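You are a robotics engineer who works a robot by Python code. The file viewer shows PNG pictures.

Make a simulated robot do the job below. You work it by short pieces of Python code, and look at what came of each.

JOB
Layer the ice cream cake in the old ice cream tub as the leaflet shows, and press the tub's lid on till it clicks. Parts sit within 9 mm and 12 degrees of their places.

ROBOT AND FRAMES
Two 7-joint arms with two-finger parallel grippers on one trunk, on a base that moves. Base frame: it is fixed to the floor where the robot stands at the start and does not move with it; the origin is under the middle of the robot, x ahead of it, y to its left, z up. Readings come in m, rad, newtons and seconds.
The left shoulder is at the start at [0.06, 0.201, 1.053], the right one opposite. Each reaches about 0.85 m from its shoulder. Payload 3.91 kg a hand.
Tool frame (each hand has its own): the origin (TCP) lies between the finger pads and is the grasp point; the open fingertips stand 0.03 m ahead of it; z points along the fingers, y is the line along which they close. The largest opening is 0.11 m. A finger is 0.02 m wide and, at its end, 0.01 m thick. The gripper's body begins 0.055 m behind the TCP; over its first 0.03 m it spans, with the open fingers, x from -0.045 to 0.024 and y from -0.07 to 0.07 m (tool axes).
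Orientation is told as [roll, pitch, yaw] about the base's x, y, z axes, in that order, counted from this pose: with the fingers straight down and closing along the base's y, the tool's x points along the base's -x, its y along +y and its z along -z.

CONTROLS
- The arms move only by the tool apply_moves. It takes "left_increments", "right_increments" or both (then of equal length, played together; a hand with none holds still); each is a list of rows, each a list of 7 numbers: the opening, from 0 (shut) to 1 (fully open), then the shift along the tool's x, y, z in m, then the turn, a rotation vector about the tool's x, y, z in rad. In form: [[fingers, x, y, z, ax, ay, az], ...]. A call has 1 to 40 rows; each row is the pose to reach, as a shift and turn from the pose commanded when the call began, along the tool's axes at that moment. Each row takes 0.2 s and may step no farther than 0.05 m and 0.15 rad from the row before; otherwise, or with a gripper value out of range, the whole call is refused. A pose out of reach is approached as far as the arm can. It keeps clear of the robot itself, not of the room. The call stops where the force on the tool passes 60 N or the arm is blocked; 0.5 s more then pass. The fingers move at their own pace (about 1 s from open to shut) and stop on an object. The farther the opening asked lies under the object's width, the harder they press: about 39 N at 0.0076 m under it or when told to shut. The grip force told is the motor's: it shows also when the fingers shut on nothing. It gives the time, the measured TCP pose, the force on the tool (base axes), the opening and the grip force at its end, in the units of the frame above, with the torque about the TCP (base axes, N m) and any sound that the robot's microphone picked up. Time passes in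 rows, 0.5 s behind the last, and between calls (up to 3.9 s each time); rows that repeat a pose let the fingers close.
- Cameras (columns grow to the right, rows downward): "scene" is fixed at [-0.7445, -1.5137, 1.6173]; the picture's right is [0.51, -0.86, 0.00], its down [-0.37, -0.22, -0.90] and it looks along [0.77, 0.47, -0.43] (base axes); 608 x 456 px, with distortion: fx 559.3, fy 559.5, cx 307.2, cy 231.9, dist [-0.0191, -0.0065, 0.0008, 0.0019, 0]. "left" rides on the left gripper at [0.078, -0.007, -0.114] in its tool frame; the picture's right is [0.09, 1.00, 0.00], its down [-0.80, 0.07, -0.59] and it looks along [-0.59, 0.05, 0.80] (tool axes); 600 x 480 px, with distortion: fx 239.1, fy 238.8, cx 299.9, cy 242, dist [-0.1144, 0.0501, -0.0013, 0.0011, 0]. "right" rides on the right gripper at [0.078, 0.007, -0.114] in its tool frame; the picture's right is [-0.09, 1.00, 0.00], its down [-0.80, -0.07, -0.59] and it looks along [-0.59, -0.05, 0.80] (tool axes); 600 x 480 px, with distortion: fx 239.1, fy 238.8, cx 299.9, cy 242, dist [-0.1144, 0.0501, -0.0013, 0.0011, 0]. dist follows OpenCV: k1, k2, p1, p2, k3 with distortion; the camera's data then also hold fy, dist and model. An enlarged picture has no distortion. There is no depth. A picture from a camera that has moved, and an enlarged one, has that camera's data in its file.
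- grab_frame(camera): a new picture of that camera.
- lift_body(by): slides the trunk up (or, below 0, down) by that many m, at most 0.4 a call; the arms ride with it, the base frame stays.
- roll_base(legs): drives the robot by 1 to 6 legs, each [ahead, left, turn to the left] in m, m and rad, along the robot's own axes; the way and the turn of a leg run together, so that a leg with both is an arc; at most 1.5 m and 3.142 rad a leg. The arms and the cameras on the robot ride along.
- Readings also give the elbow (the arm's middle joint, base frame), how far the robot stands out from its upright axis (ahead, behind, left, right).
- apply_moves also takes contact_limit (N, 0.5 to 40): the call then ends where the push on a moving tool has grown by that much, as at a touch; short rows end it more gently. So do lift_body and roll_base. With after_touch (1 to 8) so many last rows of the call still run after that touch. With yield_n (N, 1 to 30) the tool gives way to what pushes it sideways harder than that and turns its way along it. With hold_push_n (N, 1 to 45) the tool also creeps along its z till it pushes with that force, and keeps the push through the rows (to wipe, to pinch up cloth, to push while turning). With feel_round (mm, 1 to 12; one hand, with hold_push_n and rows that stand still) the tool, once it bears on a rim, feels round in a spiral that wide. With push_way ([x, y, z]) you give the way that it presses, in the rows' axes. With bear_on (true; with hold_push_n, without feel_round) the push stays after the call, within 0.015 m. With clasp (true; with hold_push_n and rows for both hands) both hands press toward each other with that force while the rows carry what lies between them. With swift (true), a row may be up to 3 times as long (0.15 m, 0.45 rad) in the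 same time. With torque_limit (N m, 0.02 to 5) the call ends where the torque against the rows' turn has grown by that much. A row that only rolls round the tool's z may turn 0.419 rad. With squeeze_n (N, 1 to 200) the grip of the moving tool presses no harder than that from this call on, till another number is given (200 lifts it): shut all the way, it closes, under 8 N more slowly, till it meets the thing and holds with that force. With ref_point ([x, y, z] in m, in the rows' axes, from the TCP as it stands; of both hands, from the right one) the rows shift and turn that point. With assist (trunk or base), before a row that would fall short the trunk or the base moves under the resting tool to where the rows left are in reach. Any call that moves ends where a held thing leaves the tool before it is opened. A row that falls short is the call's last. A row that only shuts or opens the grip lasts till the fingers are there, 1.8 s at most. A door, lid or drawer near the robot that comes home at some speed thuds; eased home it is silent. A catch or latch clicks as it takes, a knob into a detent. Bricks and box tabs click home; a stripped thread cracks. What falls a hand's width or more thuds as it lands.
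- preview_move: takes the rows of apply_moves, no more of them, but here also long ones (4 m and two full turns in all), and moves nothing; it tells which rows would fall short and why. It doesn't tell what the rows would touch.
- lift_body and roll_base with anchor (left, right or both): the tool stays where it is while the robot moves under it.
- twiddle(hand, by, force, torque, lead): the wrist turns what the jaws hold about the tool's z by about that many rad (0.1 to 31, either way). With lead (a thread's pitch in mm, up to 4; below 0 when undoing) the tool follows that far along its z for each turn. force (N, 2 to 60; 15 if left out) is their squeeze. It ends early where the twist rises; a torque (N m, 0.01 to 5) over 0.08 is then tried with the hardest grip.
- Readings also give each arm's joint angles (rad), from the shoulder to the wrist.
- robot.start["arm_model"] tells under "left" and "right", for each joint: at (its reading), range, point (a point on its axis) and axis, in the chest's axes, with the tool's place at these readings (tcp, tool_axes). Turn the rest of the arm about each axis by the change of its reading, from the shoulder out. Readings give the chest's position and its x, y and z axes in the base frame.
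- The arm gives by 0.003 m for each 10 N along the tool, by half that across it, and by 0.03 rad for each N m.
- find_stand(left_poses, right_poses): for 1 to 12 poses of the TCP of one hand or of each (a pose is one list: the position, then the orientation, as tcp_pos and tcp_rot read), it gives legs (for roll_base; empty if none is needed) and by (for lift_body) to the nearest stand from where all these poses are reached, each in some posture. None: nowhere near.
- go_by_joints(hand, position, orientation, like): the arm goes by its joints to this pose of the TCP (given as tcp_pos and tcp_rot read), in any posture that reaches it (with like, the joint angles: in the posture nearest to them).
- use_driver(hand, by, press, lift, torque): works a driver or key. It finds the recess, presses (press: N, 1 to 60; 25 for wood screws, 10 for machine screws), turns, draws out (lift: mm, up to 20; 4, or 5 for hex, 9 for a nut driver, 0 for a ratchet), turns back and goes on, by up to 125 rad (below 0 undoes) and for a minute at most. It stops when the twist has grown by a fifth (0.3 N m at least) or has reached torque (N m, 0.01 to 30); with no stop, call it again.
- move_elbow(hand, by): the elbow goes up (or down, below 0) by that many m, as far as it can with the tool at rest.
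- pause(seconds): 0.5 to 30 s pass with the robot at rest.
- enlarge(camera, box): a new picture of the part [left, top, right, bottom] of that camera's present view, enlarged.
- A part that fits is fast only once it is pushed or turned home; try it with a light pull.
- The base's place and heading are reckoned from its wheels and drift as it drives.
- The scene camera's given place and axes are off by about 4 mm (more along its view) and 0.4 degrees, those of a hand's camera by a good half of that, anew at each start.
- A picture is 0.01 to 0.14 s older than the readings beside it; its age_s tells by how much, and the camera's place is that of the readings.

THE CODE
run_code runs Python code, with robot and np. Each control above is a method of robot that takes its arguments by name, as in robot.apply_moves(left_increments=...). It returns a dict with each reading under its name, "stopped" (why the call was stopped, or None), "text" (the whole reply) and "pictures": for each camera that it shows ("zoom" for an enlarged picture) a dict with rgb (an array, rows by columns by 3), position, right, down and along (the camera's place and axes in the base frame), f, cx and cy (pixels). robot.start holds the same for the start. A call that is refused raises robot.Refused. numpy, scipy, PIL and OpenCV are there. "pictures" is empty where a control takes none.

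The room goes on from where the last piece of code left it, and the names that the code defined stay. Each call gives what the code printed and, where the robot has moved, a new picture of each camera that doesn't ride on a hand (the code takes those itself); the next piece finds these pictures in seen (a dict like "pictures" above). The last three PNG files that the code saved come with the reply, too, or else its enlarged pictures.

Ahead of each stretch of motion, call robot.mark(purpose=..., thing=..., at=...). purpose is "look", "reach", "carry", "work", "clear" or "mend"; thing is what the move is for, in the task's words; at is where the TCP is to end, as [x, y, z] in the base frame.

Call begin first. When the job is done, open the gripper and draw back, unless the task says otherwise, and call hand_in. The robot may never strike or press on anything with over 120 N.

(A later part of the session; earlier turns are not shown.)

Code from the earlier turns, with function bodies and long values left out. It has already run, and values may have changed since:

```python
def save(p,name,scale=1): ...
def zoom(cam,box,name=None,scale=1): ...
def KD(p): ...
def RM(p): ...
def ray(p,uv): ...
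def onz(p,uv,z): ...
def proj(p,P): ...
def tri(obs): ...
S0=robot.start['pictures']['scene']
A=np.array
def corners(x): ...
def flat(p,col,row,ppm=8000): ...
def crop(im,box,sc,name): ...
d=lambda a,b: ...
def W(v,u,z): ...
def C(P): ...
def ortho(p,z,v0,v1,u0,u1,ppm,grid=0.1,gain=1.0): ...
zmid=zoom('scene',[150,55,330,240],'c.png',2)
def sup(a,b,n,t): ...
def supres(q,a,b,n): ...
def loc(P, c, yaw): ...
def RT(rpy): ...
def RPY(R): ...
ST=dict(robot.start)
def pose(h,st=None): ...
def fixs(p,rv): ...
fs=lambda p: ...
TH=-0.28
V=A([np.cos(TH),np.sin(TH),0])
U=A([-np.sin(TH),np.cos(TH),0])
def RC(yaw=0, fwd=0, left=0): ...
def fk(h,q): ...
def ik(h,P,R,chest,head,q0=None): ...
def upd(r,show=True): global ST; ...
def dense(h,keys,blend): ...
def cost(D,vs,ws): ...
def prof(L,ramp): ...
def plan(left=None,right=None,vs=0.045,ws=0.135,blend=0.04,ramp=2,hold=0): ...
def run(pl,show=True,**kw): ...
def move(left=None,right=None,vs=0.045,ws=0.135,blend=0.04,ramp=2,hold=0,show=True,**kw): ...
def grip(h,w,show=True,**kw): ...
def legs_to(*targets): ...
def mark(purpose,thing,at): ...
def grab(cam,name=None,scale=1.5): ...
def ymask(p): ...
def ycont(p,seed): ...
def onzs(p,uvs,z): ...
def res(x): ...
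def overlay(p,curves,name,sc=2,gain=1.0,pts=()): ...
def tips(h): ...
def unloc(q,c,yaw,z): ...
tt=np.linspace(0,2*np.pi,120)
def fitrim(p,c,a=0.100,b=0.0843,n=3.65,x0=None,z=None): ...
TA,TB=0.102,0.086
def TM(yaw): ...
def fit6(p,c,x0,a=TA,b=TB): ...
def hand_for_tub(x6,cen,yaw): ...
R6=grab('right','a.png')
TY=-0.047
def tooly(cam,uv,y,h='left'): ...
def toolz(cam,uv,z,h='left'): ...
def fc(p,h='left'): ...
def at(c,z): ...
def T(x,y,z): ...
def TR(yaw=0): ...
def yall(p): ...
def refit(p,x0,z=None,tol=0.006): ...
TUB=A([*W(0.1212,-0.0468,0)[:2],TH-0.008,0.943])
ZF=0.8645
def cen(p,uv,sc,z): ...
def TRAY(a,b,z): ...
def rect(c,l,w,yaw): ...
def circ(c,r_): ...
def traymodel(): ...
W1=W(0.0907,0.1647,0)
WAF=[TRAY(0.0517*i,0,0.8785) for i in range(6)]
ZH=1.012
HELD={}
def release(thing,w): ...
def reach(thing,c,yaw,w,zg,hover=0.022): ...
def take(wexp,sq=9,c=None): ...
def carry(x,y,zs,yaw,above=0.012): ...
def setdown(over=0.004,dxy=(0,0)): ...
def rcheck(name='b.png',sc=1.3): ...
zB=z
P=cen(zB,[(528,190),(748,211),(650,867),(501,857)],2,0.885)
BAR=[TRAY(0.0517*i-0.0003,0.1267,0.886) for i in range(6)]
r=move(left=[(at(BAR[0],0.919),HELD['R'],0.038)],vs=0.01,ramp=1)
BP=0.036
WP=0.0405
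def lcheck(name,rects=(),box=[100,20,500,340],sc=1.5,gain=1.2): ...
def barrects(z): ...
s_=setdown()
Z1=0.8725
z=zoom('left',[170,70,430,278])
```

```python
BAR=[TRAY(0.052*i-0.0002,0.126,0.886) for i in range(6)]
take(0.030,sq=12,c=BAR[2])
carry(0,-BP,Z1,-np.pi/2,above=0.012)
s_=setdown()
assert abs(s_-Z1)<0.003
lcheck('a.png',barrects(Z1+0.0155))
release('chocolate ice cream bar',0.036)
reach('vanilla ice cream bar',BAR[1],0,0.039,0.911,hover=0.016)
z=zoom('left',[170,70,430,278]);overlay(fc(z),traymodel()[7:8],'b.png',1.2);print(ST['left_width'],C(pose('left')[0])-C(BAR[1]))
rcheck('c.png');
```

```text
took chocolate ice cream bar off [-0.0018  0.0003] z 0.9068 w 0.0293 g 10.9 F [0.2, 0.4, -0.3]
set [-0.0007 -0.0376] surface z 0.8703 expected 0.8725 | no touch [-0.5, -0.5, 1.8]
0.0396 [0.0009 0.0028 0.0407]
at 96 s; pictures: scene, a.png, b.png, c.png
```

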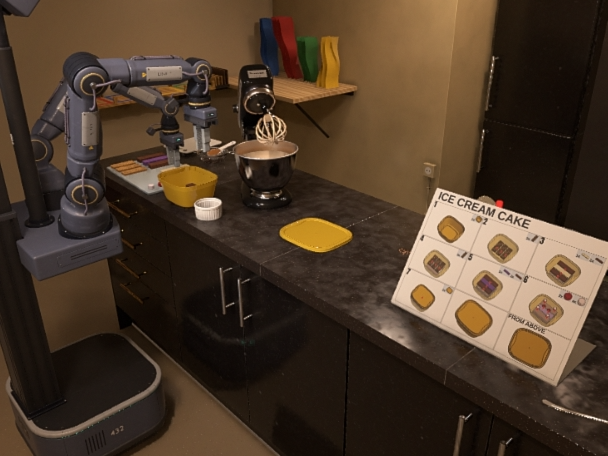

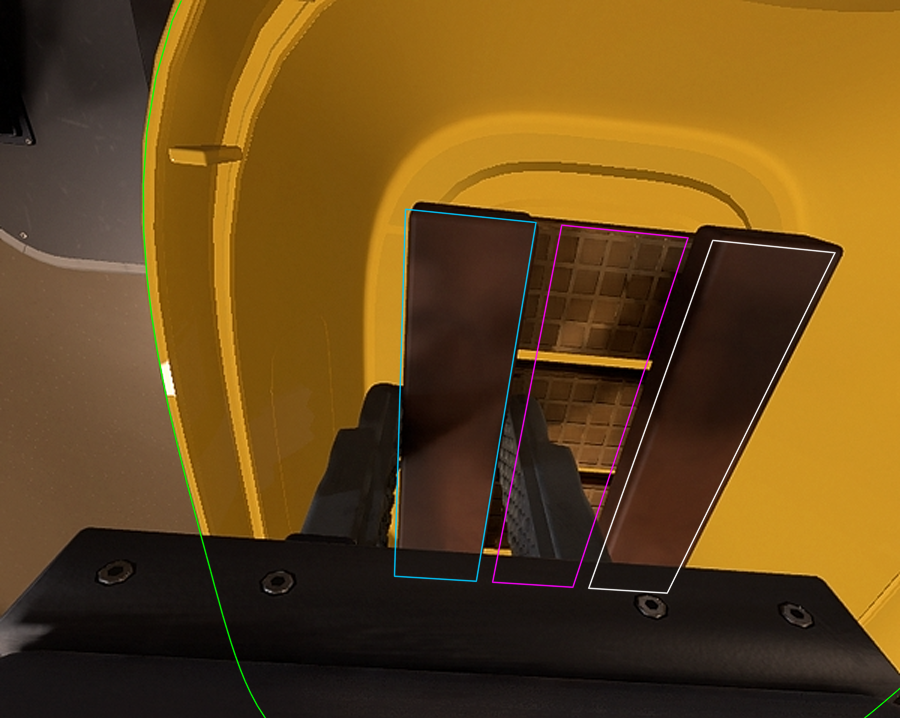

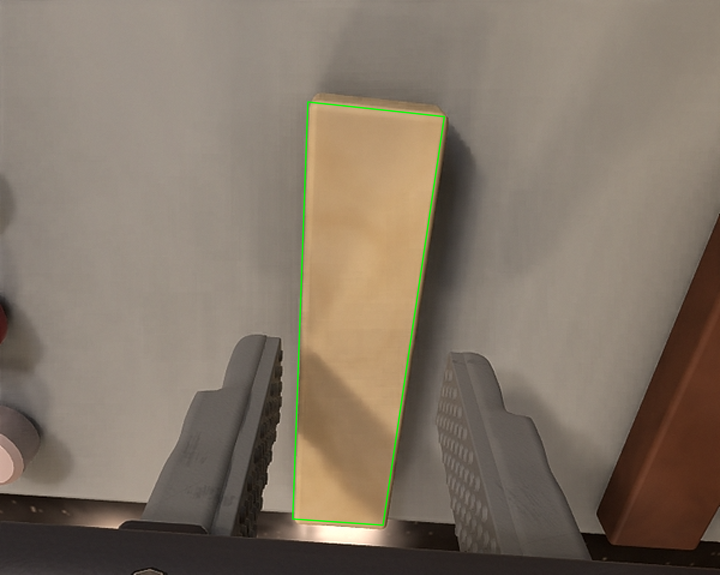

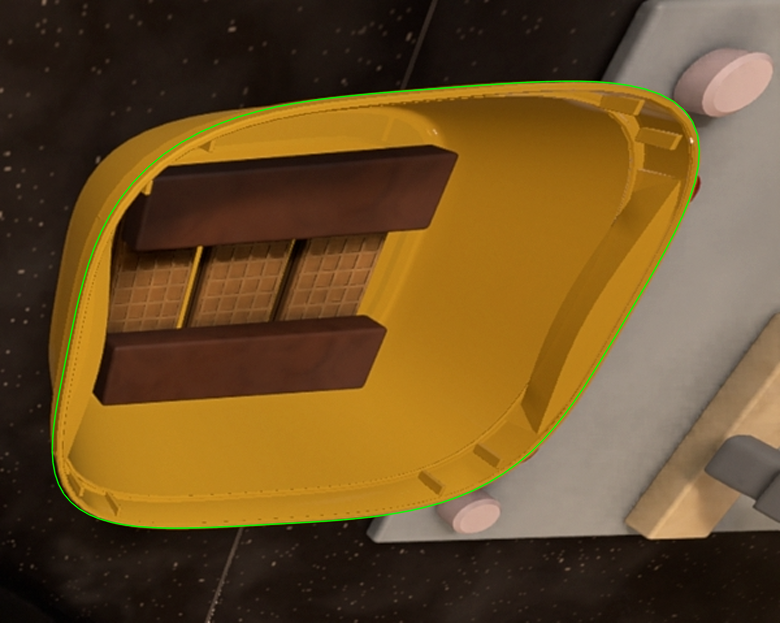

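```python
HELD['zg']=0.9105
take(0.030,sq=12,c=BAR[1])
depth=0.046-HELD['dz'];print('depth',depth)
carry(0,-0.0002,Z1+depth,-np.pi/2,above=0.014)
lcheck('a.png',barrects(Z1+0.0155),sc=1.3);print(ST['left_width'])
assert ST['left_width']>0.026
s_=setdown(over=0.0)
lcheck('b.png',barrects(Z1+0.0155),sc=1.3)
zoom('right',[400,130,500,210],'c.png',1.6);
```

```text
took vanilla ice cream bar off [-0.0006 -0.0017] z 0.9112 w 0.0294 g 11.2 F [-0.7, -1.2, 2.0]
depth 0.004799999999999985
0.0293
set [0.0011 0.0014] surface z 0.8796 expected 0.8773000000000001 | no touch [0.6, -0.2, 0.5]
at 103 s; pictures: scene, a.png, b.png, c.png
```

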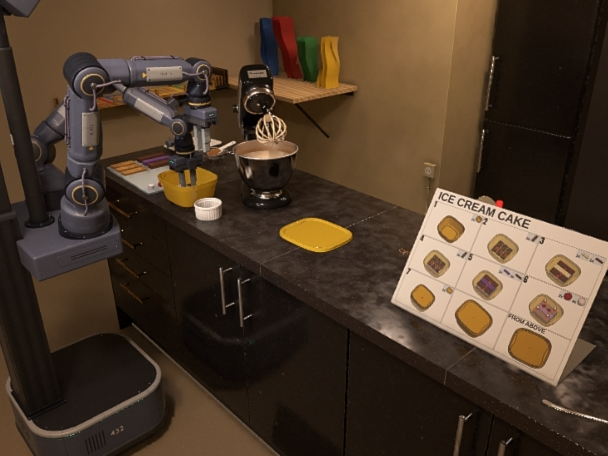

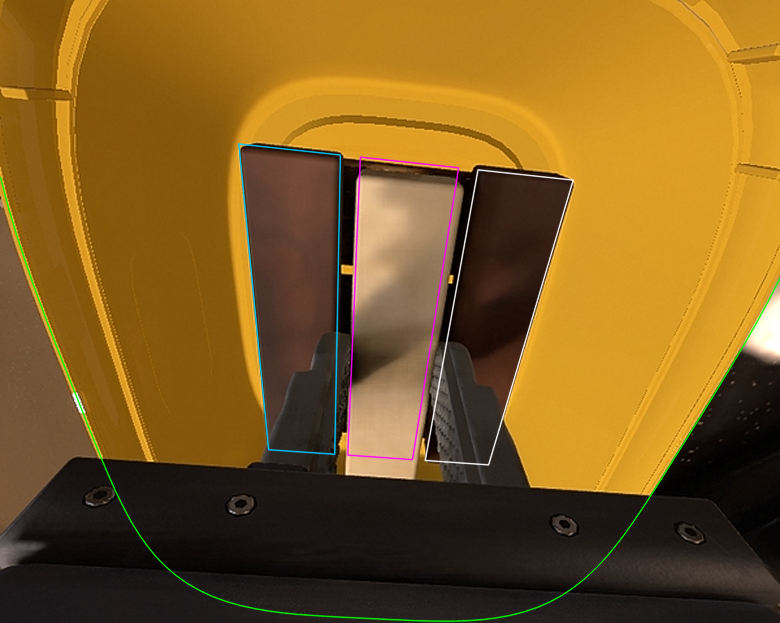

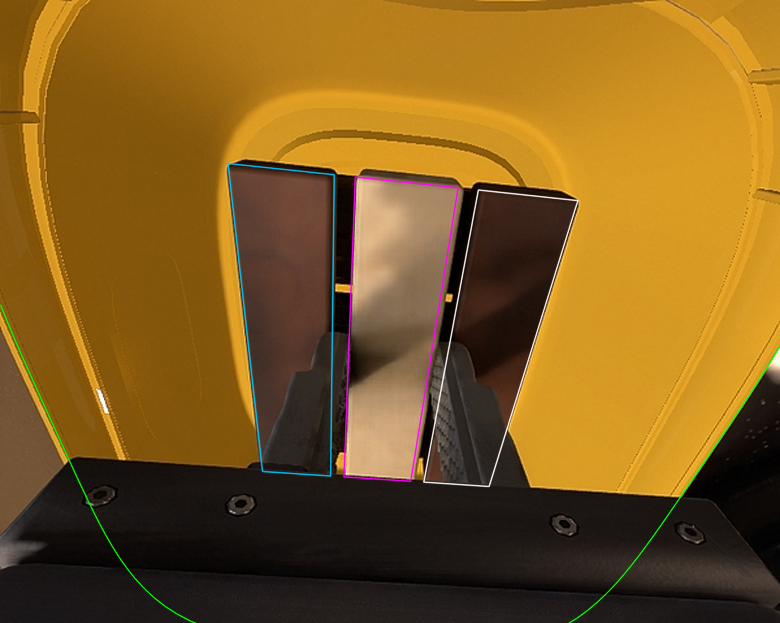

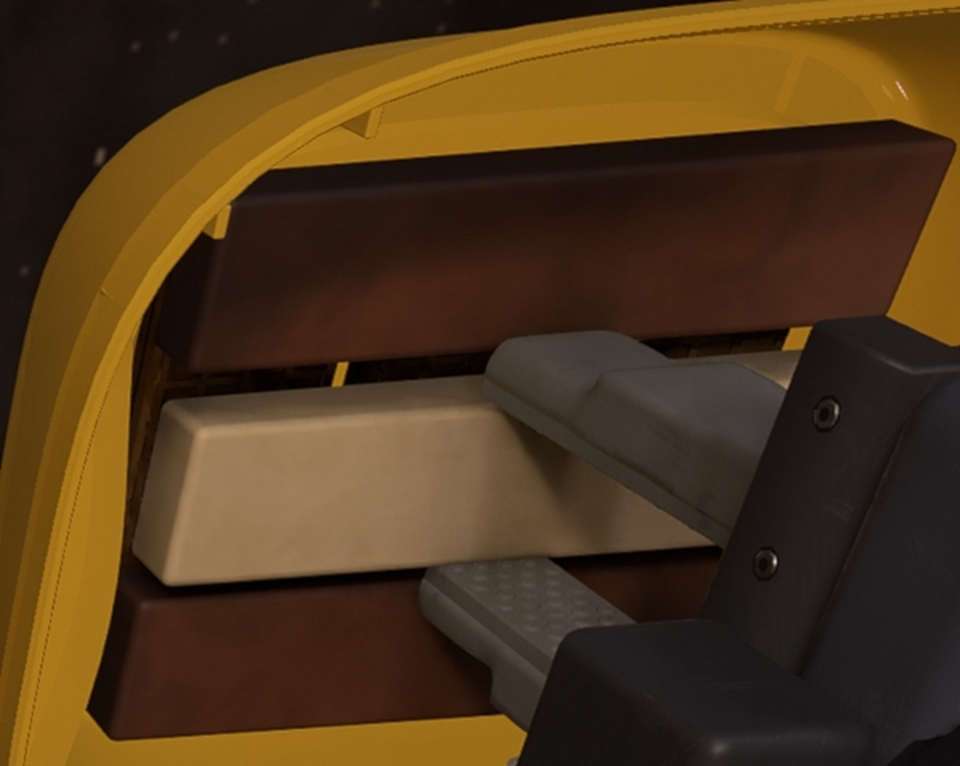

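```python
release('vanilla ice cream bar',0.035)
lcheck('a.png',barrects(Z1+0.0155),sc=1.3)
reach('wafer',WAF[3],0,0.041,0.903,hover=0.016)
z=zoom('left',[170,70,430,278]);overlay(fc(z),traymodel()[3:6],'b.png',1.2);print(ST['left_width'],C(pose('left')[0])-C(WAF[3]))
rcheck('c.png');
```

```text
0.0414 [-0.0006  0.0006  0.0385]
at 107 s; pictures: scene, a.png, b.png, c.png
```

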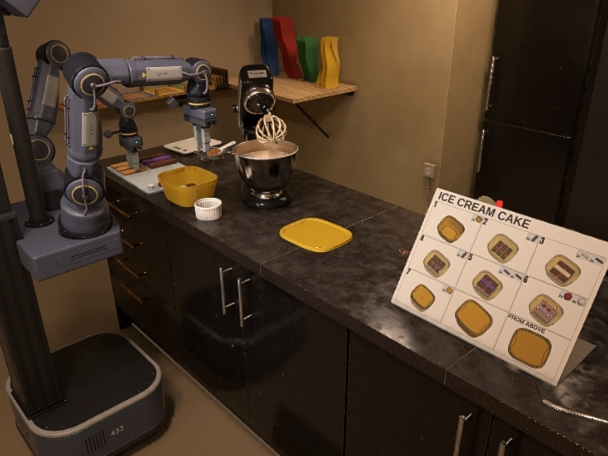

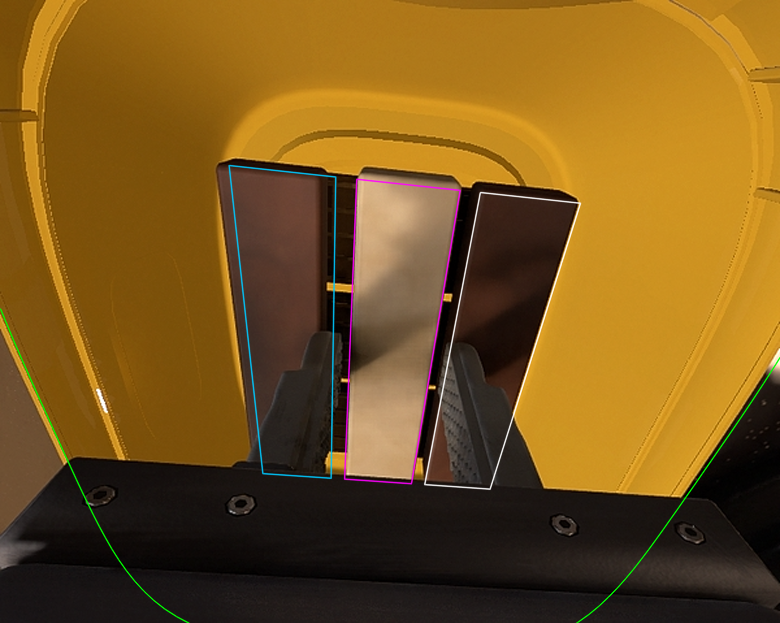

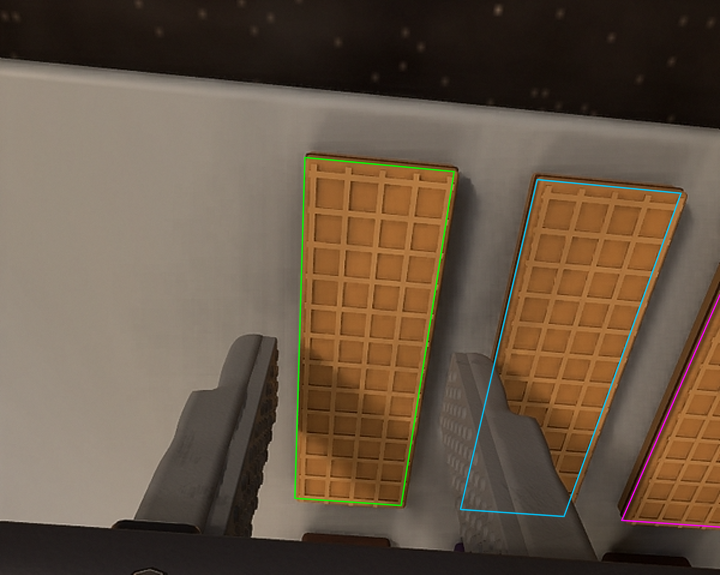

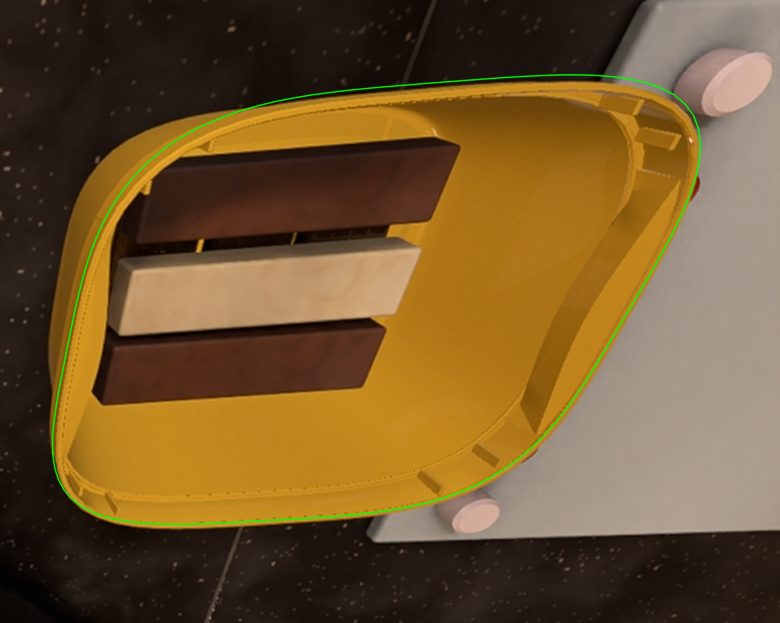

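```python
Z2=Z1+0.016
WAF=[TRAY(0.052*i,0,0.8785) for i in range(6)]
def wafrects(z): return [rect(T(i*WP,0,z),0.096,0.0335,TUB[2]) for i in (-1,0,1)]
take(0.0334,c=WAF[3])
carry(-WP,0,Z2,0)
s_=setdown();assert abs(s_-Z2)<0.003
release('wafer',0.040)
lcheck('a.png',wafrects(Z2+0.008),sc=1.2)
reach('wafer',WAF[4],0,0.041,0.903,hover=0.016)
print(ST['left_width'],C(pose('left')[0])-C(WAF[4]))
take(0.0334)
carry(WP,0,Z2,0)
s_=setdown();assert abs(s_-Z2)<0.003
release('wafer',0.040)
lcheck('b.png',wafrects(Z2+0.008),sc=1.2)
for yaw in (-np.pi/2,):
    q,e,el=ik('left',at(WAF[5],0.903),RC(TY+yaw),A(ST['chest position']),ST['robot x, y, heading'][2]);print(q,e,C(el))
print('wall shelf',C(tri([(R6,A([118,548])/1.5),(fs(zmid),A([145,225])/2)])[0]))
```

```text
took wafer off [0.0014 0.0003] z 0.9042 w 0.0334 g 10.5 F [-0.2, 0.0, 0.4]
set [-0.0414 -0.0004] surface z 0.8909 expected 0.8885000000000001 | stopped in row 5 (left hand): the force on the tool changed by as much [-0.3, 0.3, -0.4]
0.0401 [-0.0015  0.0015  0.0379]
took wafer off [0.0007 0.0009] z 0.9032 w 0.0336 g 8.2 F [-0.2, 0.3, 0.9]
set [0.0403 0.0015] surface z 0.8908 expected 0.8885000000000001 | stopped in row 6 (left hand): the force on the tool changed by as much [-0.3, 0.6, -0.3]
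[ 0.4592  0.4792  0.1382  1.7514 -0.5274  0.8661 -1.6161] 7.899064187560212e-06 [-0.1349  0.4247  1.31  ]
wall shelf [0.3042 0.5956 1.0494]
at 127 s; pictures: scene, a.png, b.png
```

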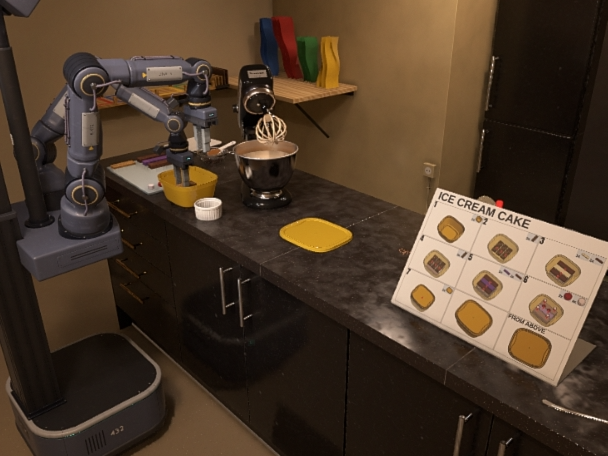

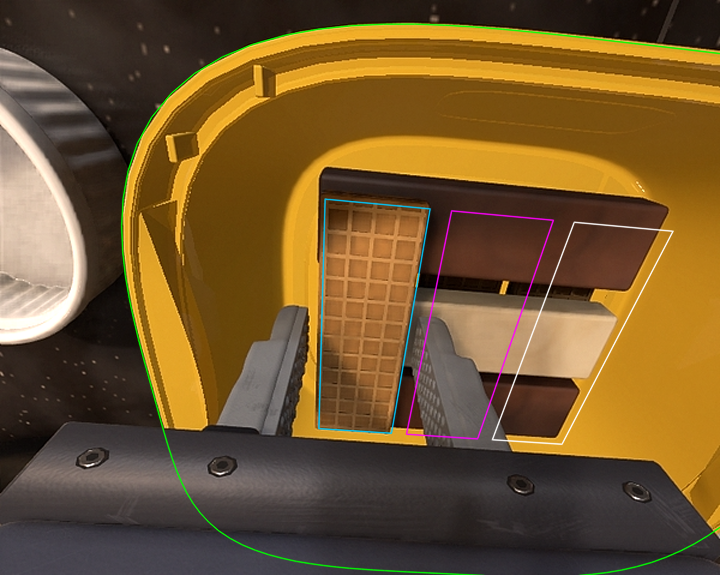

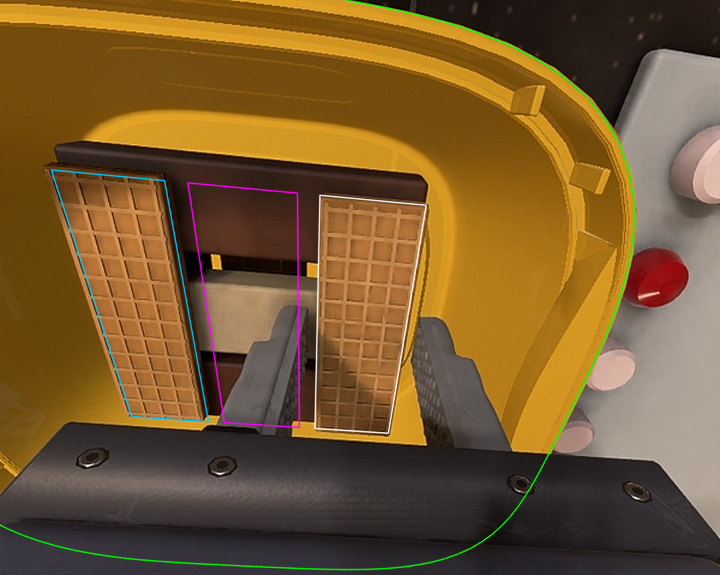

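```python
print('left wall',C(onz(fs(S0),(88,223),0.0)))
Z2=0.8905
reach('wafer',WAF[5],-np.pi/2,0.106,0.903,hover=0.02)
z=zoom('left',[130,60,470,332]);overlay(fc(z),traymodel()[5:6]+traymodel()[9:12],'b.png',1.5);print(ST['left_width'],C(pose('left')[0])-C(WAF[5]))
```

```text
left wall [0.4345 1.918  0.    ]
0.1045 [-0.001   0.0011  0.0461]
at 131 s; pictures: scene, b.png
```

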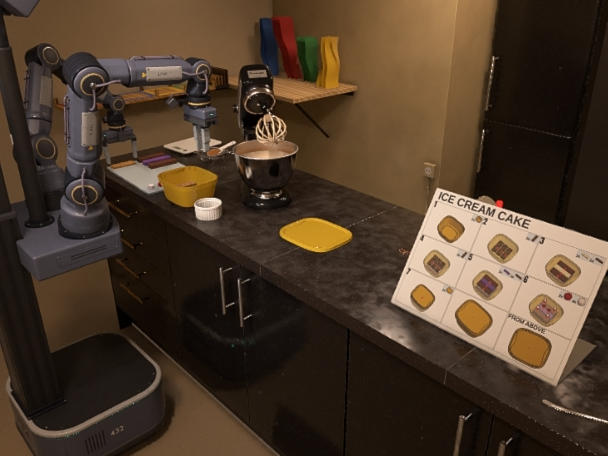

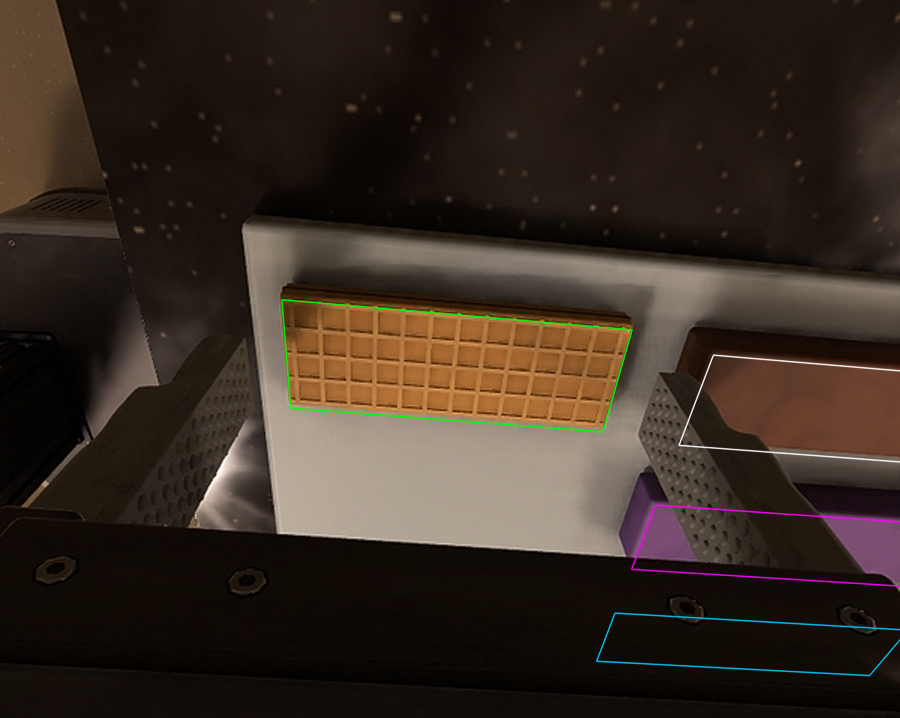

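```python
HELD['zg']=0.9033
take(0.096,c=WAF[5]+U*0.0005)
carry(-0.0005,0,Z2,-np.pi/2,above=0.014)
s_=setdown();assert abs(s_-Z2)<0.003
release('wafer',0.102)
lcheck('a.png',wafrects(Z2+0.008),sc=1.2)
def reach(thing,c,yaw,w,zg,hover=0.022):
    p,R=pose('left');mark('reach',thing,at(c,zg));Rg=RC(TY+yaw)
    r=move(left=[(at(p,p[2]+0.035),None,None),(at(p,ZH),None,None),(at(c,ZH),Rg,w),(at(c,zg+hover),Rg,w)],blend=0.04,show=False,squeeze_n=200)
    assert not r['stopped']
    HELD.update(c=c,R=Rg,zg=zg,w=w,thing=thing);print('over',thing,ST['left_width'],C(pose('left')[0])-C(c))
reach('chocolate ice cream bar',BAR[3],0,0.039,0.905,hover=0.022)
z=zoom('left',[170,70,430,278]);overlay(fc(z),traymodel()[9:12],'b.png',1.2)
rcheck('c.png');
```

```text
took wafer off [-0.0012 -0.0025] z 0.9037 w 0.0956 g 10.1 F [0.6, 0.4, 0.5]
set [-0.0016 -0.0001] surface z 0.8902 expected 0.8905 | stopped in row 6 (left hand): the force on the tool changed by as much [-0.7, -0.4, 0.8]
over chocolate ice cream bar 0.0385 [-0.0019  0.0002  0.0395]
at 145 s; pictures: scene, a.png, b.png, c.png
```

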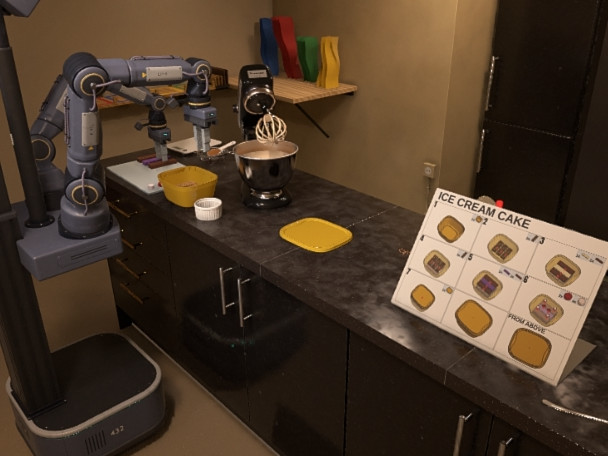

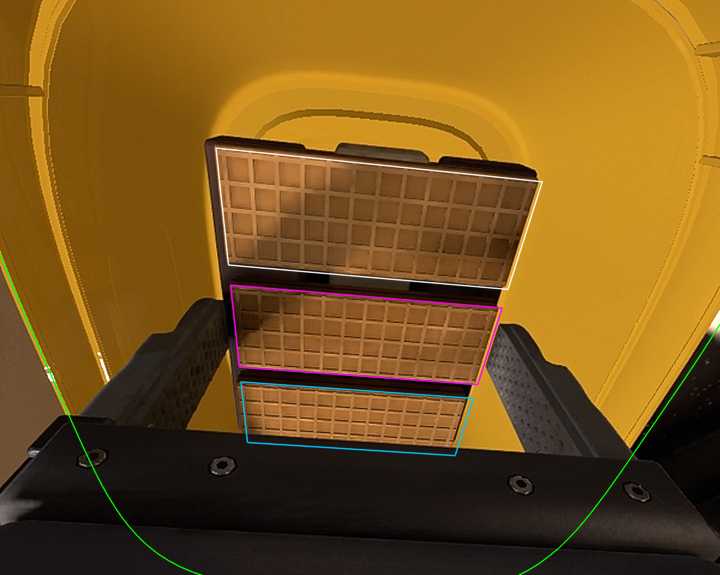

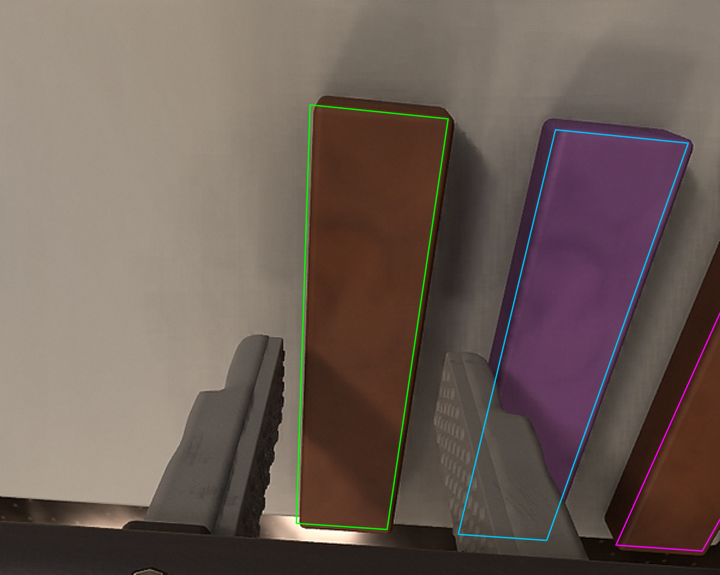

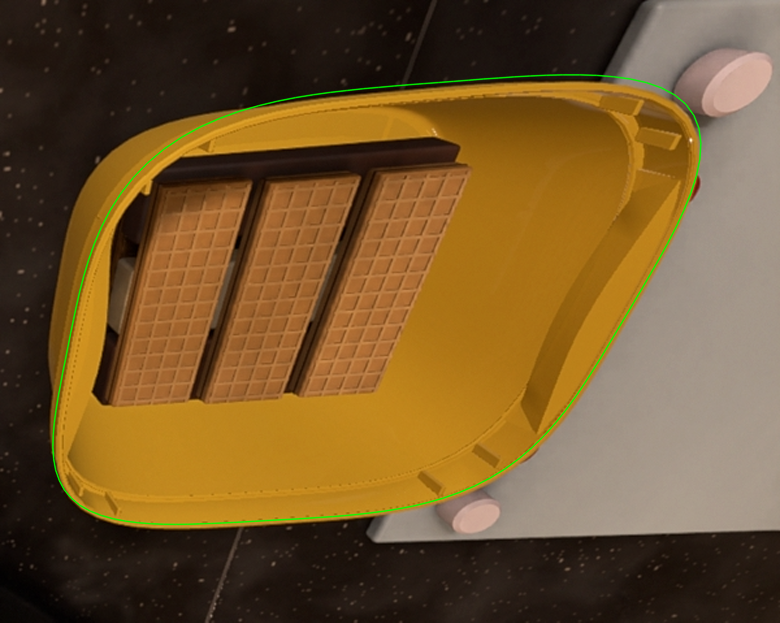

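```python
Z3=Z2+0.008
take(0.030,sq=12,c=BAR[3]+U*0.0005)
carry(0,BP-0.0005,Z3,-np.pi/2,above=0.012)
s_=setdown();assert abs(s_-Z3)<0.0035
release('chocolate ice cream bar',0.036)
lcheck('a.png',barrects(Z3+0.016),sc=1.2)
reach('chocolate ice cream bar',BAR[5],0,0.039,0.905,hover=0.022)
z=zoom('left',[170,70,430,278]);overlay(fc(z),traymodel()[10:12],'b.png',1.2);
```

```text
took chocolate ice cream bar off [0.0029 0.0002] z 0.9046 w 0.0295 g 9.4 F [-0.6, -0.9, 0.2]
set [-0.0001  0.0367] surface z 0.8967 expected 0.8985 | stopped in row 6 (left hand): the force on the tool changed by as much [0.3, -0.4, 0.3]
over chocolate ice cream bar 0.0396 [ 0.0021 -0.001   0.0419]
at 159 s; pictures: scene, a.png, b.png
```

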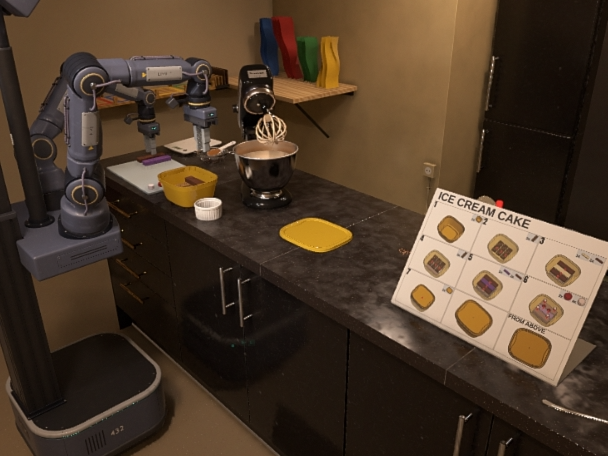

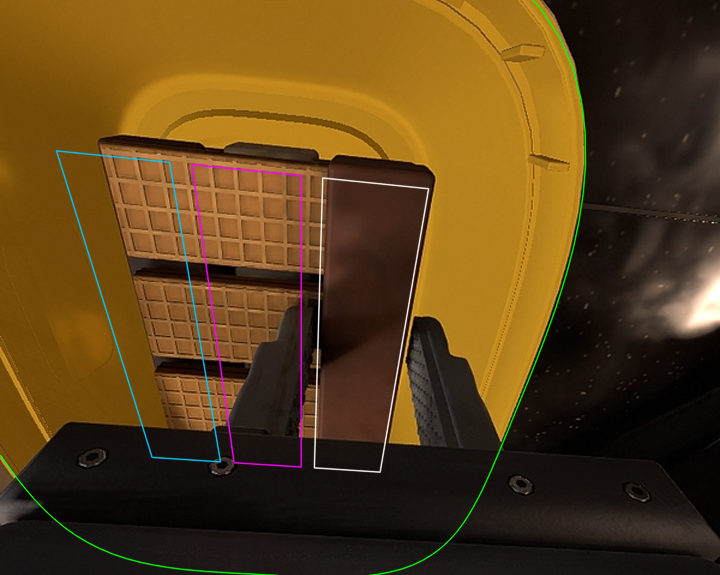

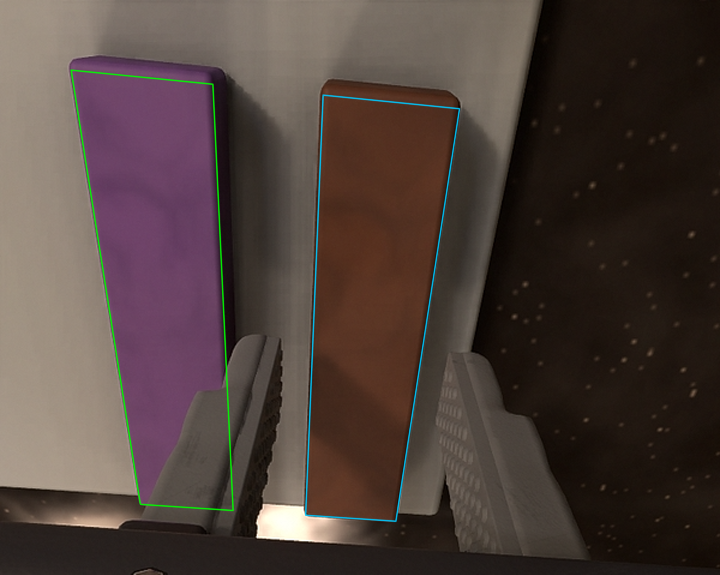

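```python
take(0.030,sq=12,c=BAR[5])
carry(0,-BP+0.0003,Z3,-np.pi/2,above=0.012)
s_=setdown();assert abs(s_-Z3)<0.0035
release('chocolate ice cream bar',0.036)
lcheck('a.png',barrects(Z3+0.016),sc=1.2)
reach('berry ice cream bar',BAR[4],0,0.039,0.9108,hover=0.016)
take(0.030,sq=12,c=BAR[4]-V*0.0005)
depth=0.046-HELD['dz'];print('depth',depth);assert depth>0.003
carry(0,0,Z3+depth+0.003,-np.pi/2,above=0.014)
assert ST['left_width']>0.026
s_=setdown(over=0.0)
lcheck('b.png',barrects(Z3+0.016),sc=1.2)
zoom('right',[410,130,520,218],'c.png',1.6);
```

```text
took chocolate ice cream bar off [-0.002   0.0005] z 0.9041 w 0.0294 g 10.6 F [-0.4, 0.5, -1.4]
set [ 0.0002 -0.0361] surface z 0.8981 expected 0.8985 | stopped in row 6 (left hand): the force on the tool changed by as much [-0.1, -0.8, -0.1]
over berry ice cream bar 0.0394 [ 0.0017 -0.0008  0.0427]
took berry ice cream bar off [ 0.0013 -0.0014] z 0.9116 w 0.0291 g 10.6 F [-0.8, 0.9, 1.0]
depth 0.004400000000000029
set [-0.001 -0.003] surface z 0.9063 expected 0.9059 | stopped in row 5 (left hand): the force on the tool changed by as much [-0.2, 0.1, -0.5]
at 182 s; pictures: scene, a.png, b.png, c.png
```

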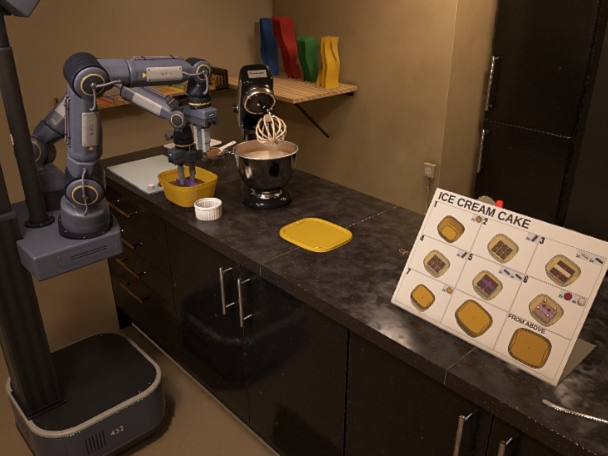

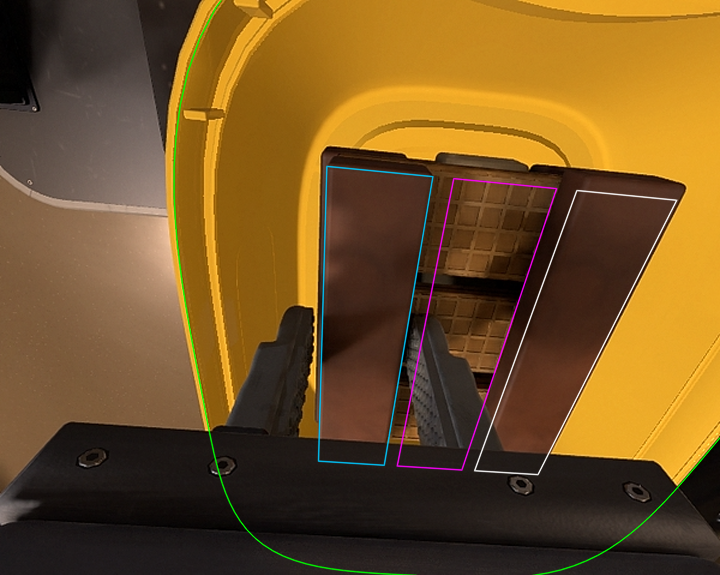

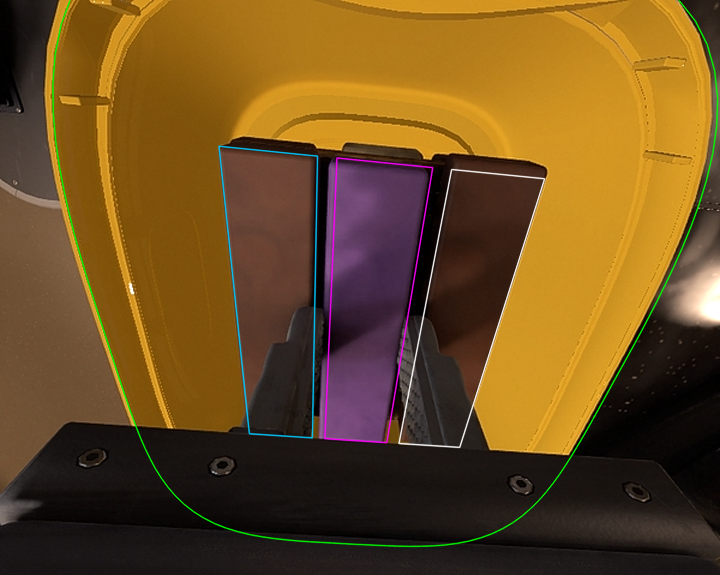

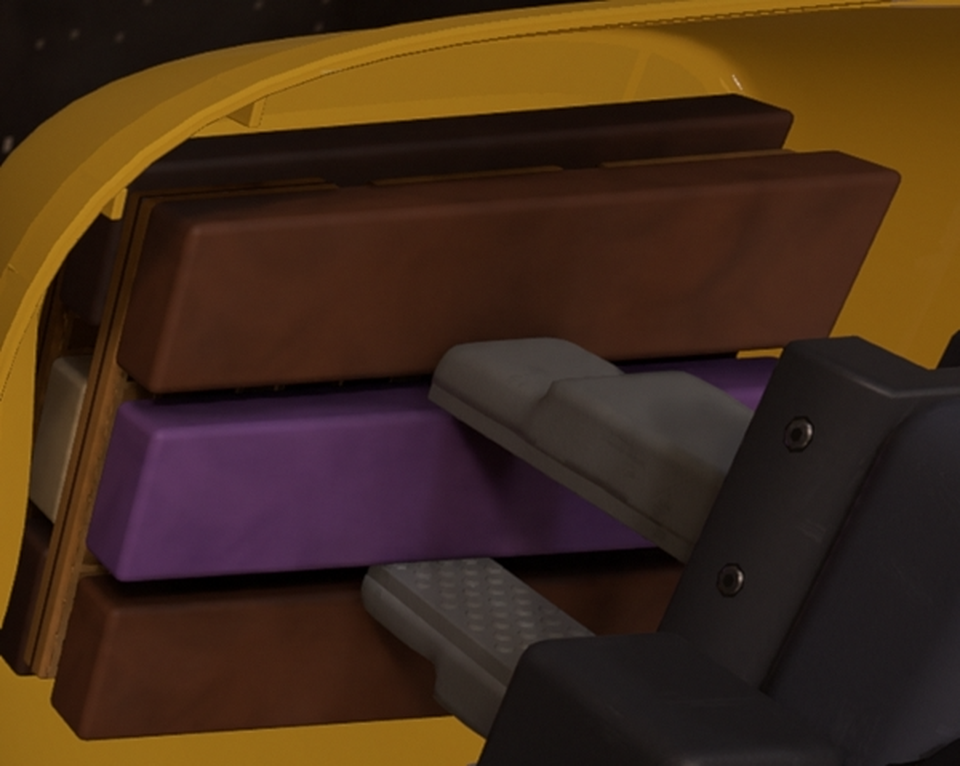

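```python
p,R=pose('left');mark('clear','berry ice cream bar',at(p,ZH))
r=run({'left_increments':[[0,0,0.001,-0.002,0,0,0],[0.035/0.11,0,0.001,-0.002,0,0,0]]},show=False);print(ST['left_width'],r['stopped'])
lcheck('a.png',barrects(Z3+0.016),sc=1.2)
assert ST['left_width']>0.032
TOP=[TRAY(-0.0568,-0.0325+0.040*i,0.886) for i in range(6)]
reach('cherry',TOP[1],0,0.034,0.9035,hover=0.026)
zC=zoom('left',[170,70,430,278]);overlay(fc(zC),traymodel()[12:],'b.png',2)
rcheck('c.png');
```

```text
0.0352 None
over cherry 0.0352 [-0.0008  0.0002  0.0431]
at 186 s; pictures: scene, a.png, b.png, c.png
```

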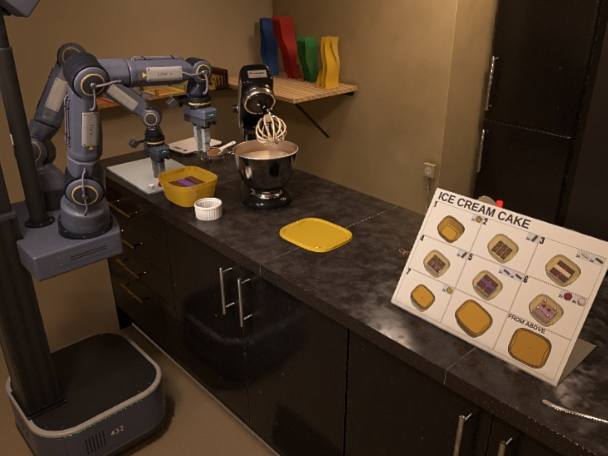

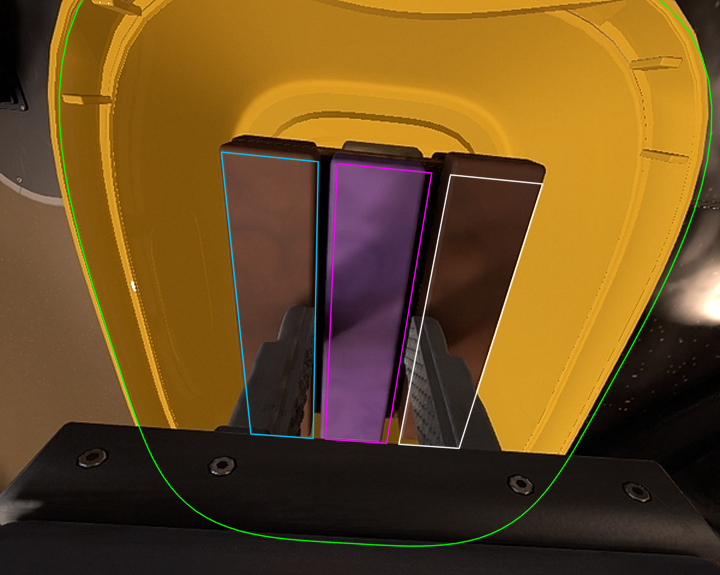

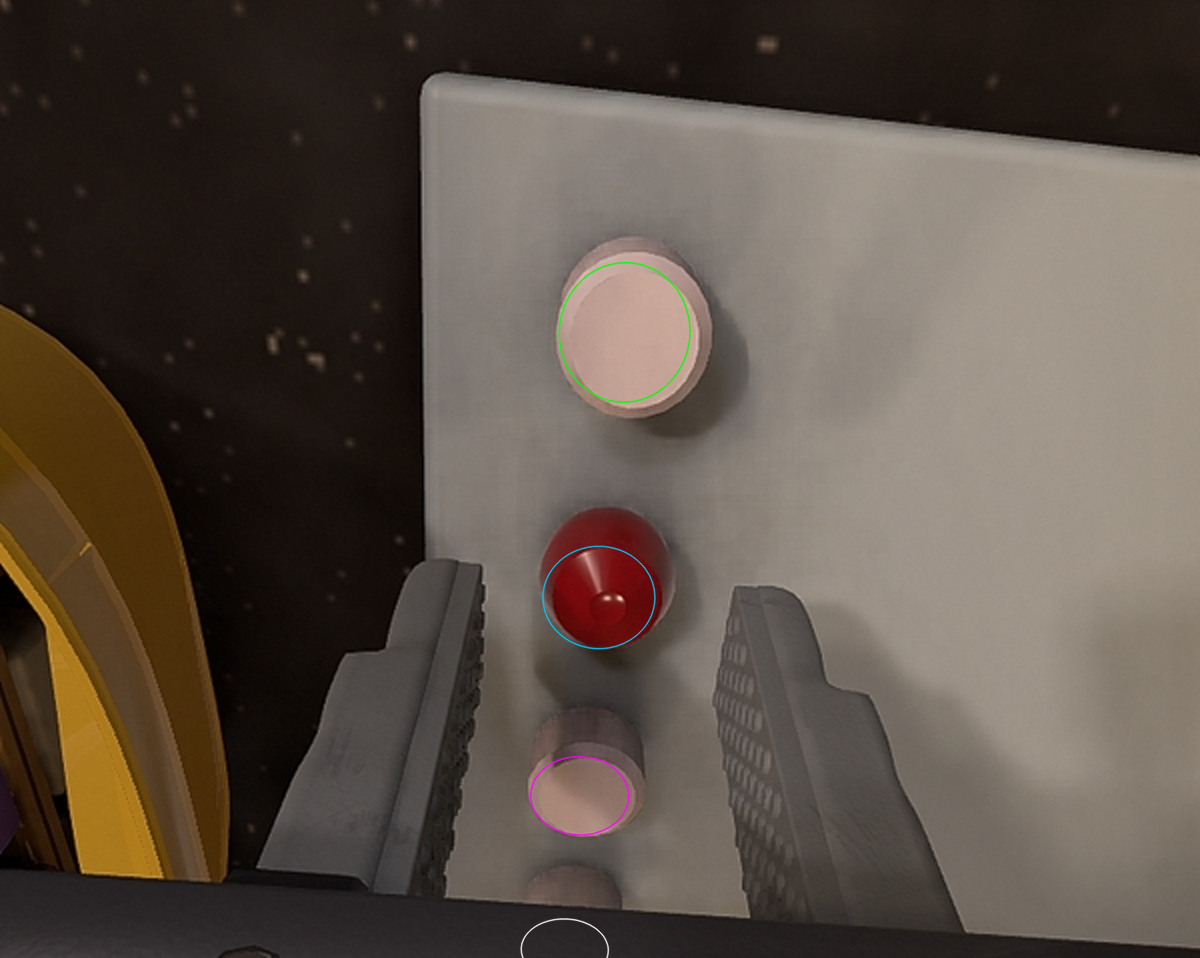

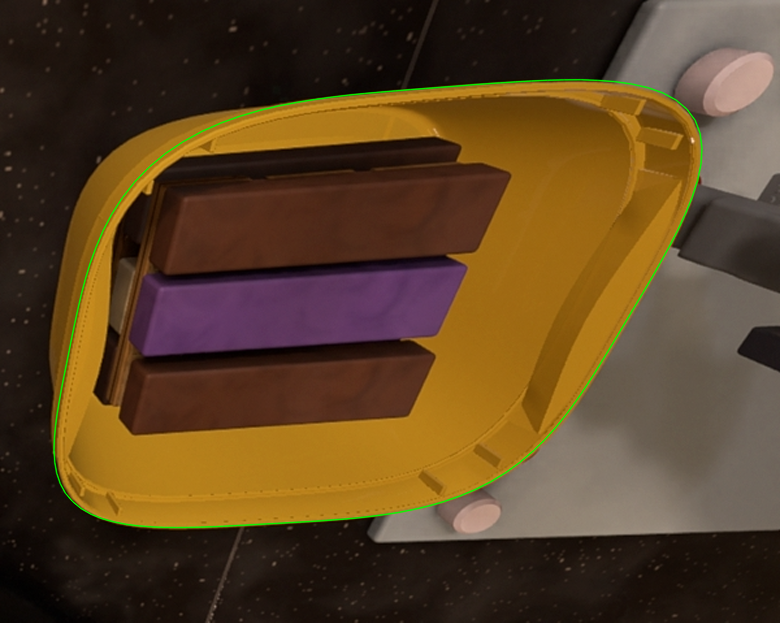

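```python
Z4=Z3+0.016
TOP=[TRAY(-0.0562,-0.0322+0.040*i,0.886) for i in range(6)]
TP=[(-0.02,0),(0.02,0),(-0.04,0.036),(-0.04,-0.036),(0.04,0.036),(0.04,-0.036)]
def toprects(): return [circ(T(x,y,Z4+0.016),0.009) for x,y in TP]
take(0.021,sq=8,c=TOP[1])
carry(*TP[0],Z4,0,above=0.01)
assert ST['left_width']>0.017
s_=setdown();assert abs(s_-Z4)<0.0035
release('cherry',0.031)
lcheck('a.png',toprects(),box=[170,70,430,278],sc=1.4)
reach('cherry',TOP[4],0,0.034,0.9035,hover=0.024)
zC=zoom('left',[170,70,430,278]);overlay(fc(zC),traymodel()[12:],'b.png',1.2)
rcheck('c.png');
```

```text
took cherry off [0.001  0.0009] z 0.9037 w 0.0219 g 6.3 F [-0.2, 0.0, 0.7]
set [-0.0193 -0.0002] surface z 0.9185 expected 0.9145 | stopped in row 4 (left hand): the force on the tool changed by as much [-0.7, -0.3, -0.5]
Traceback (most recent call last):
  File "code51", line 8, in <module>
    s_=setdown();assert abs(s_-Z4)<0.0035
                        ^^^^^^^^^^^^^^^^^
AssertionError
at 193 s; pictures: scene
```

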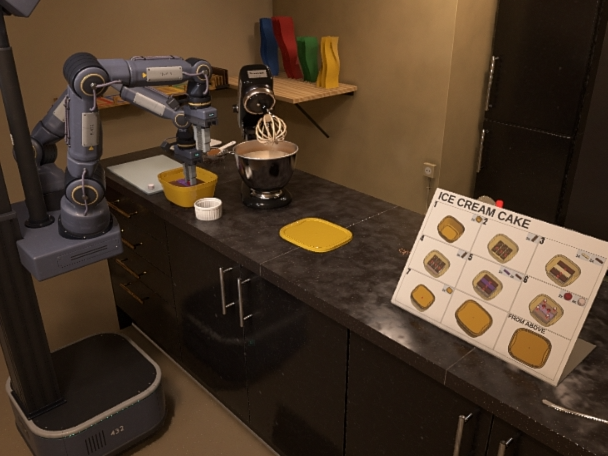

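```python
Z4=0.917
lcheck('a.png',toprects()+barrects(Z4),box=[150,50,450,290],sc=1.6)
zoom('right',[410,130,530,226],'c.png',1.6);
```

```text
at 193 s; pictures: a.png, c.png
```

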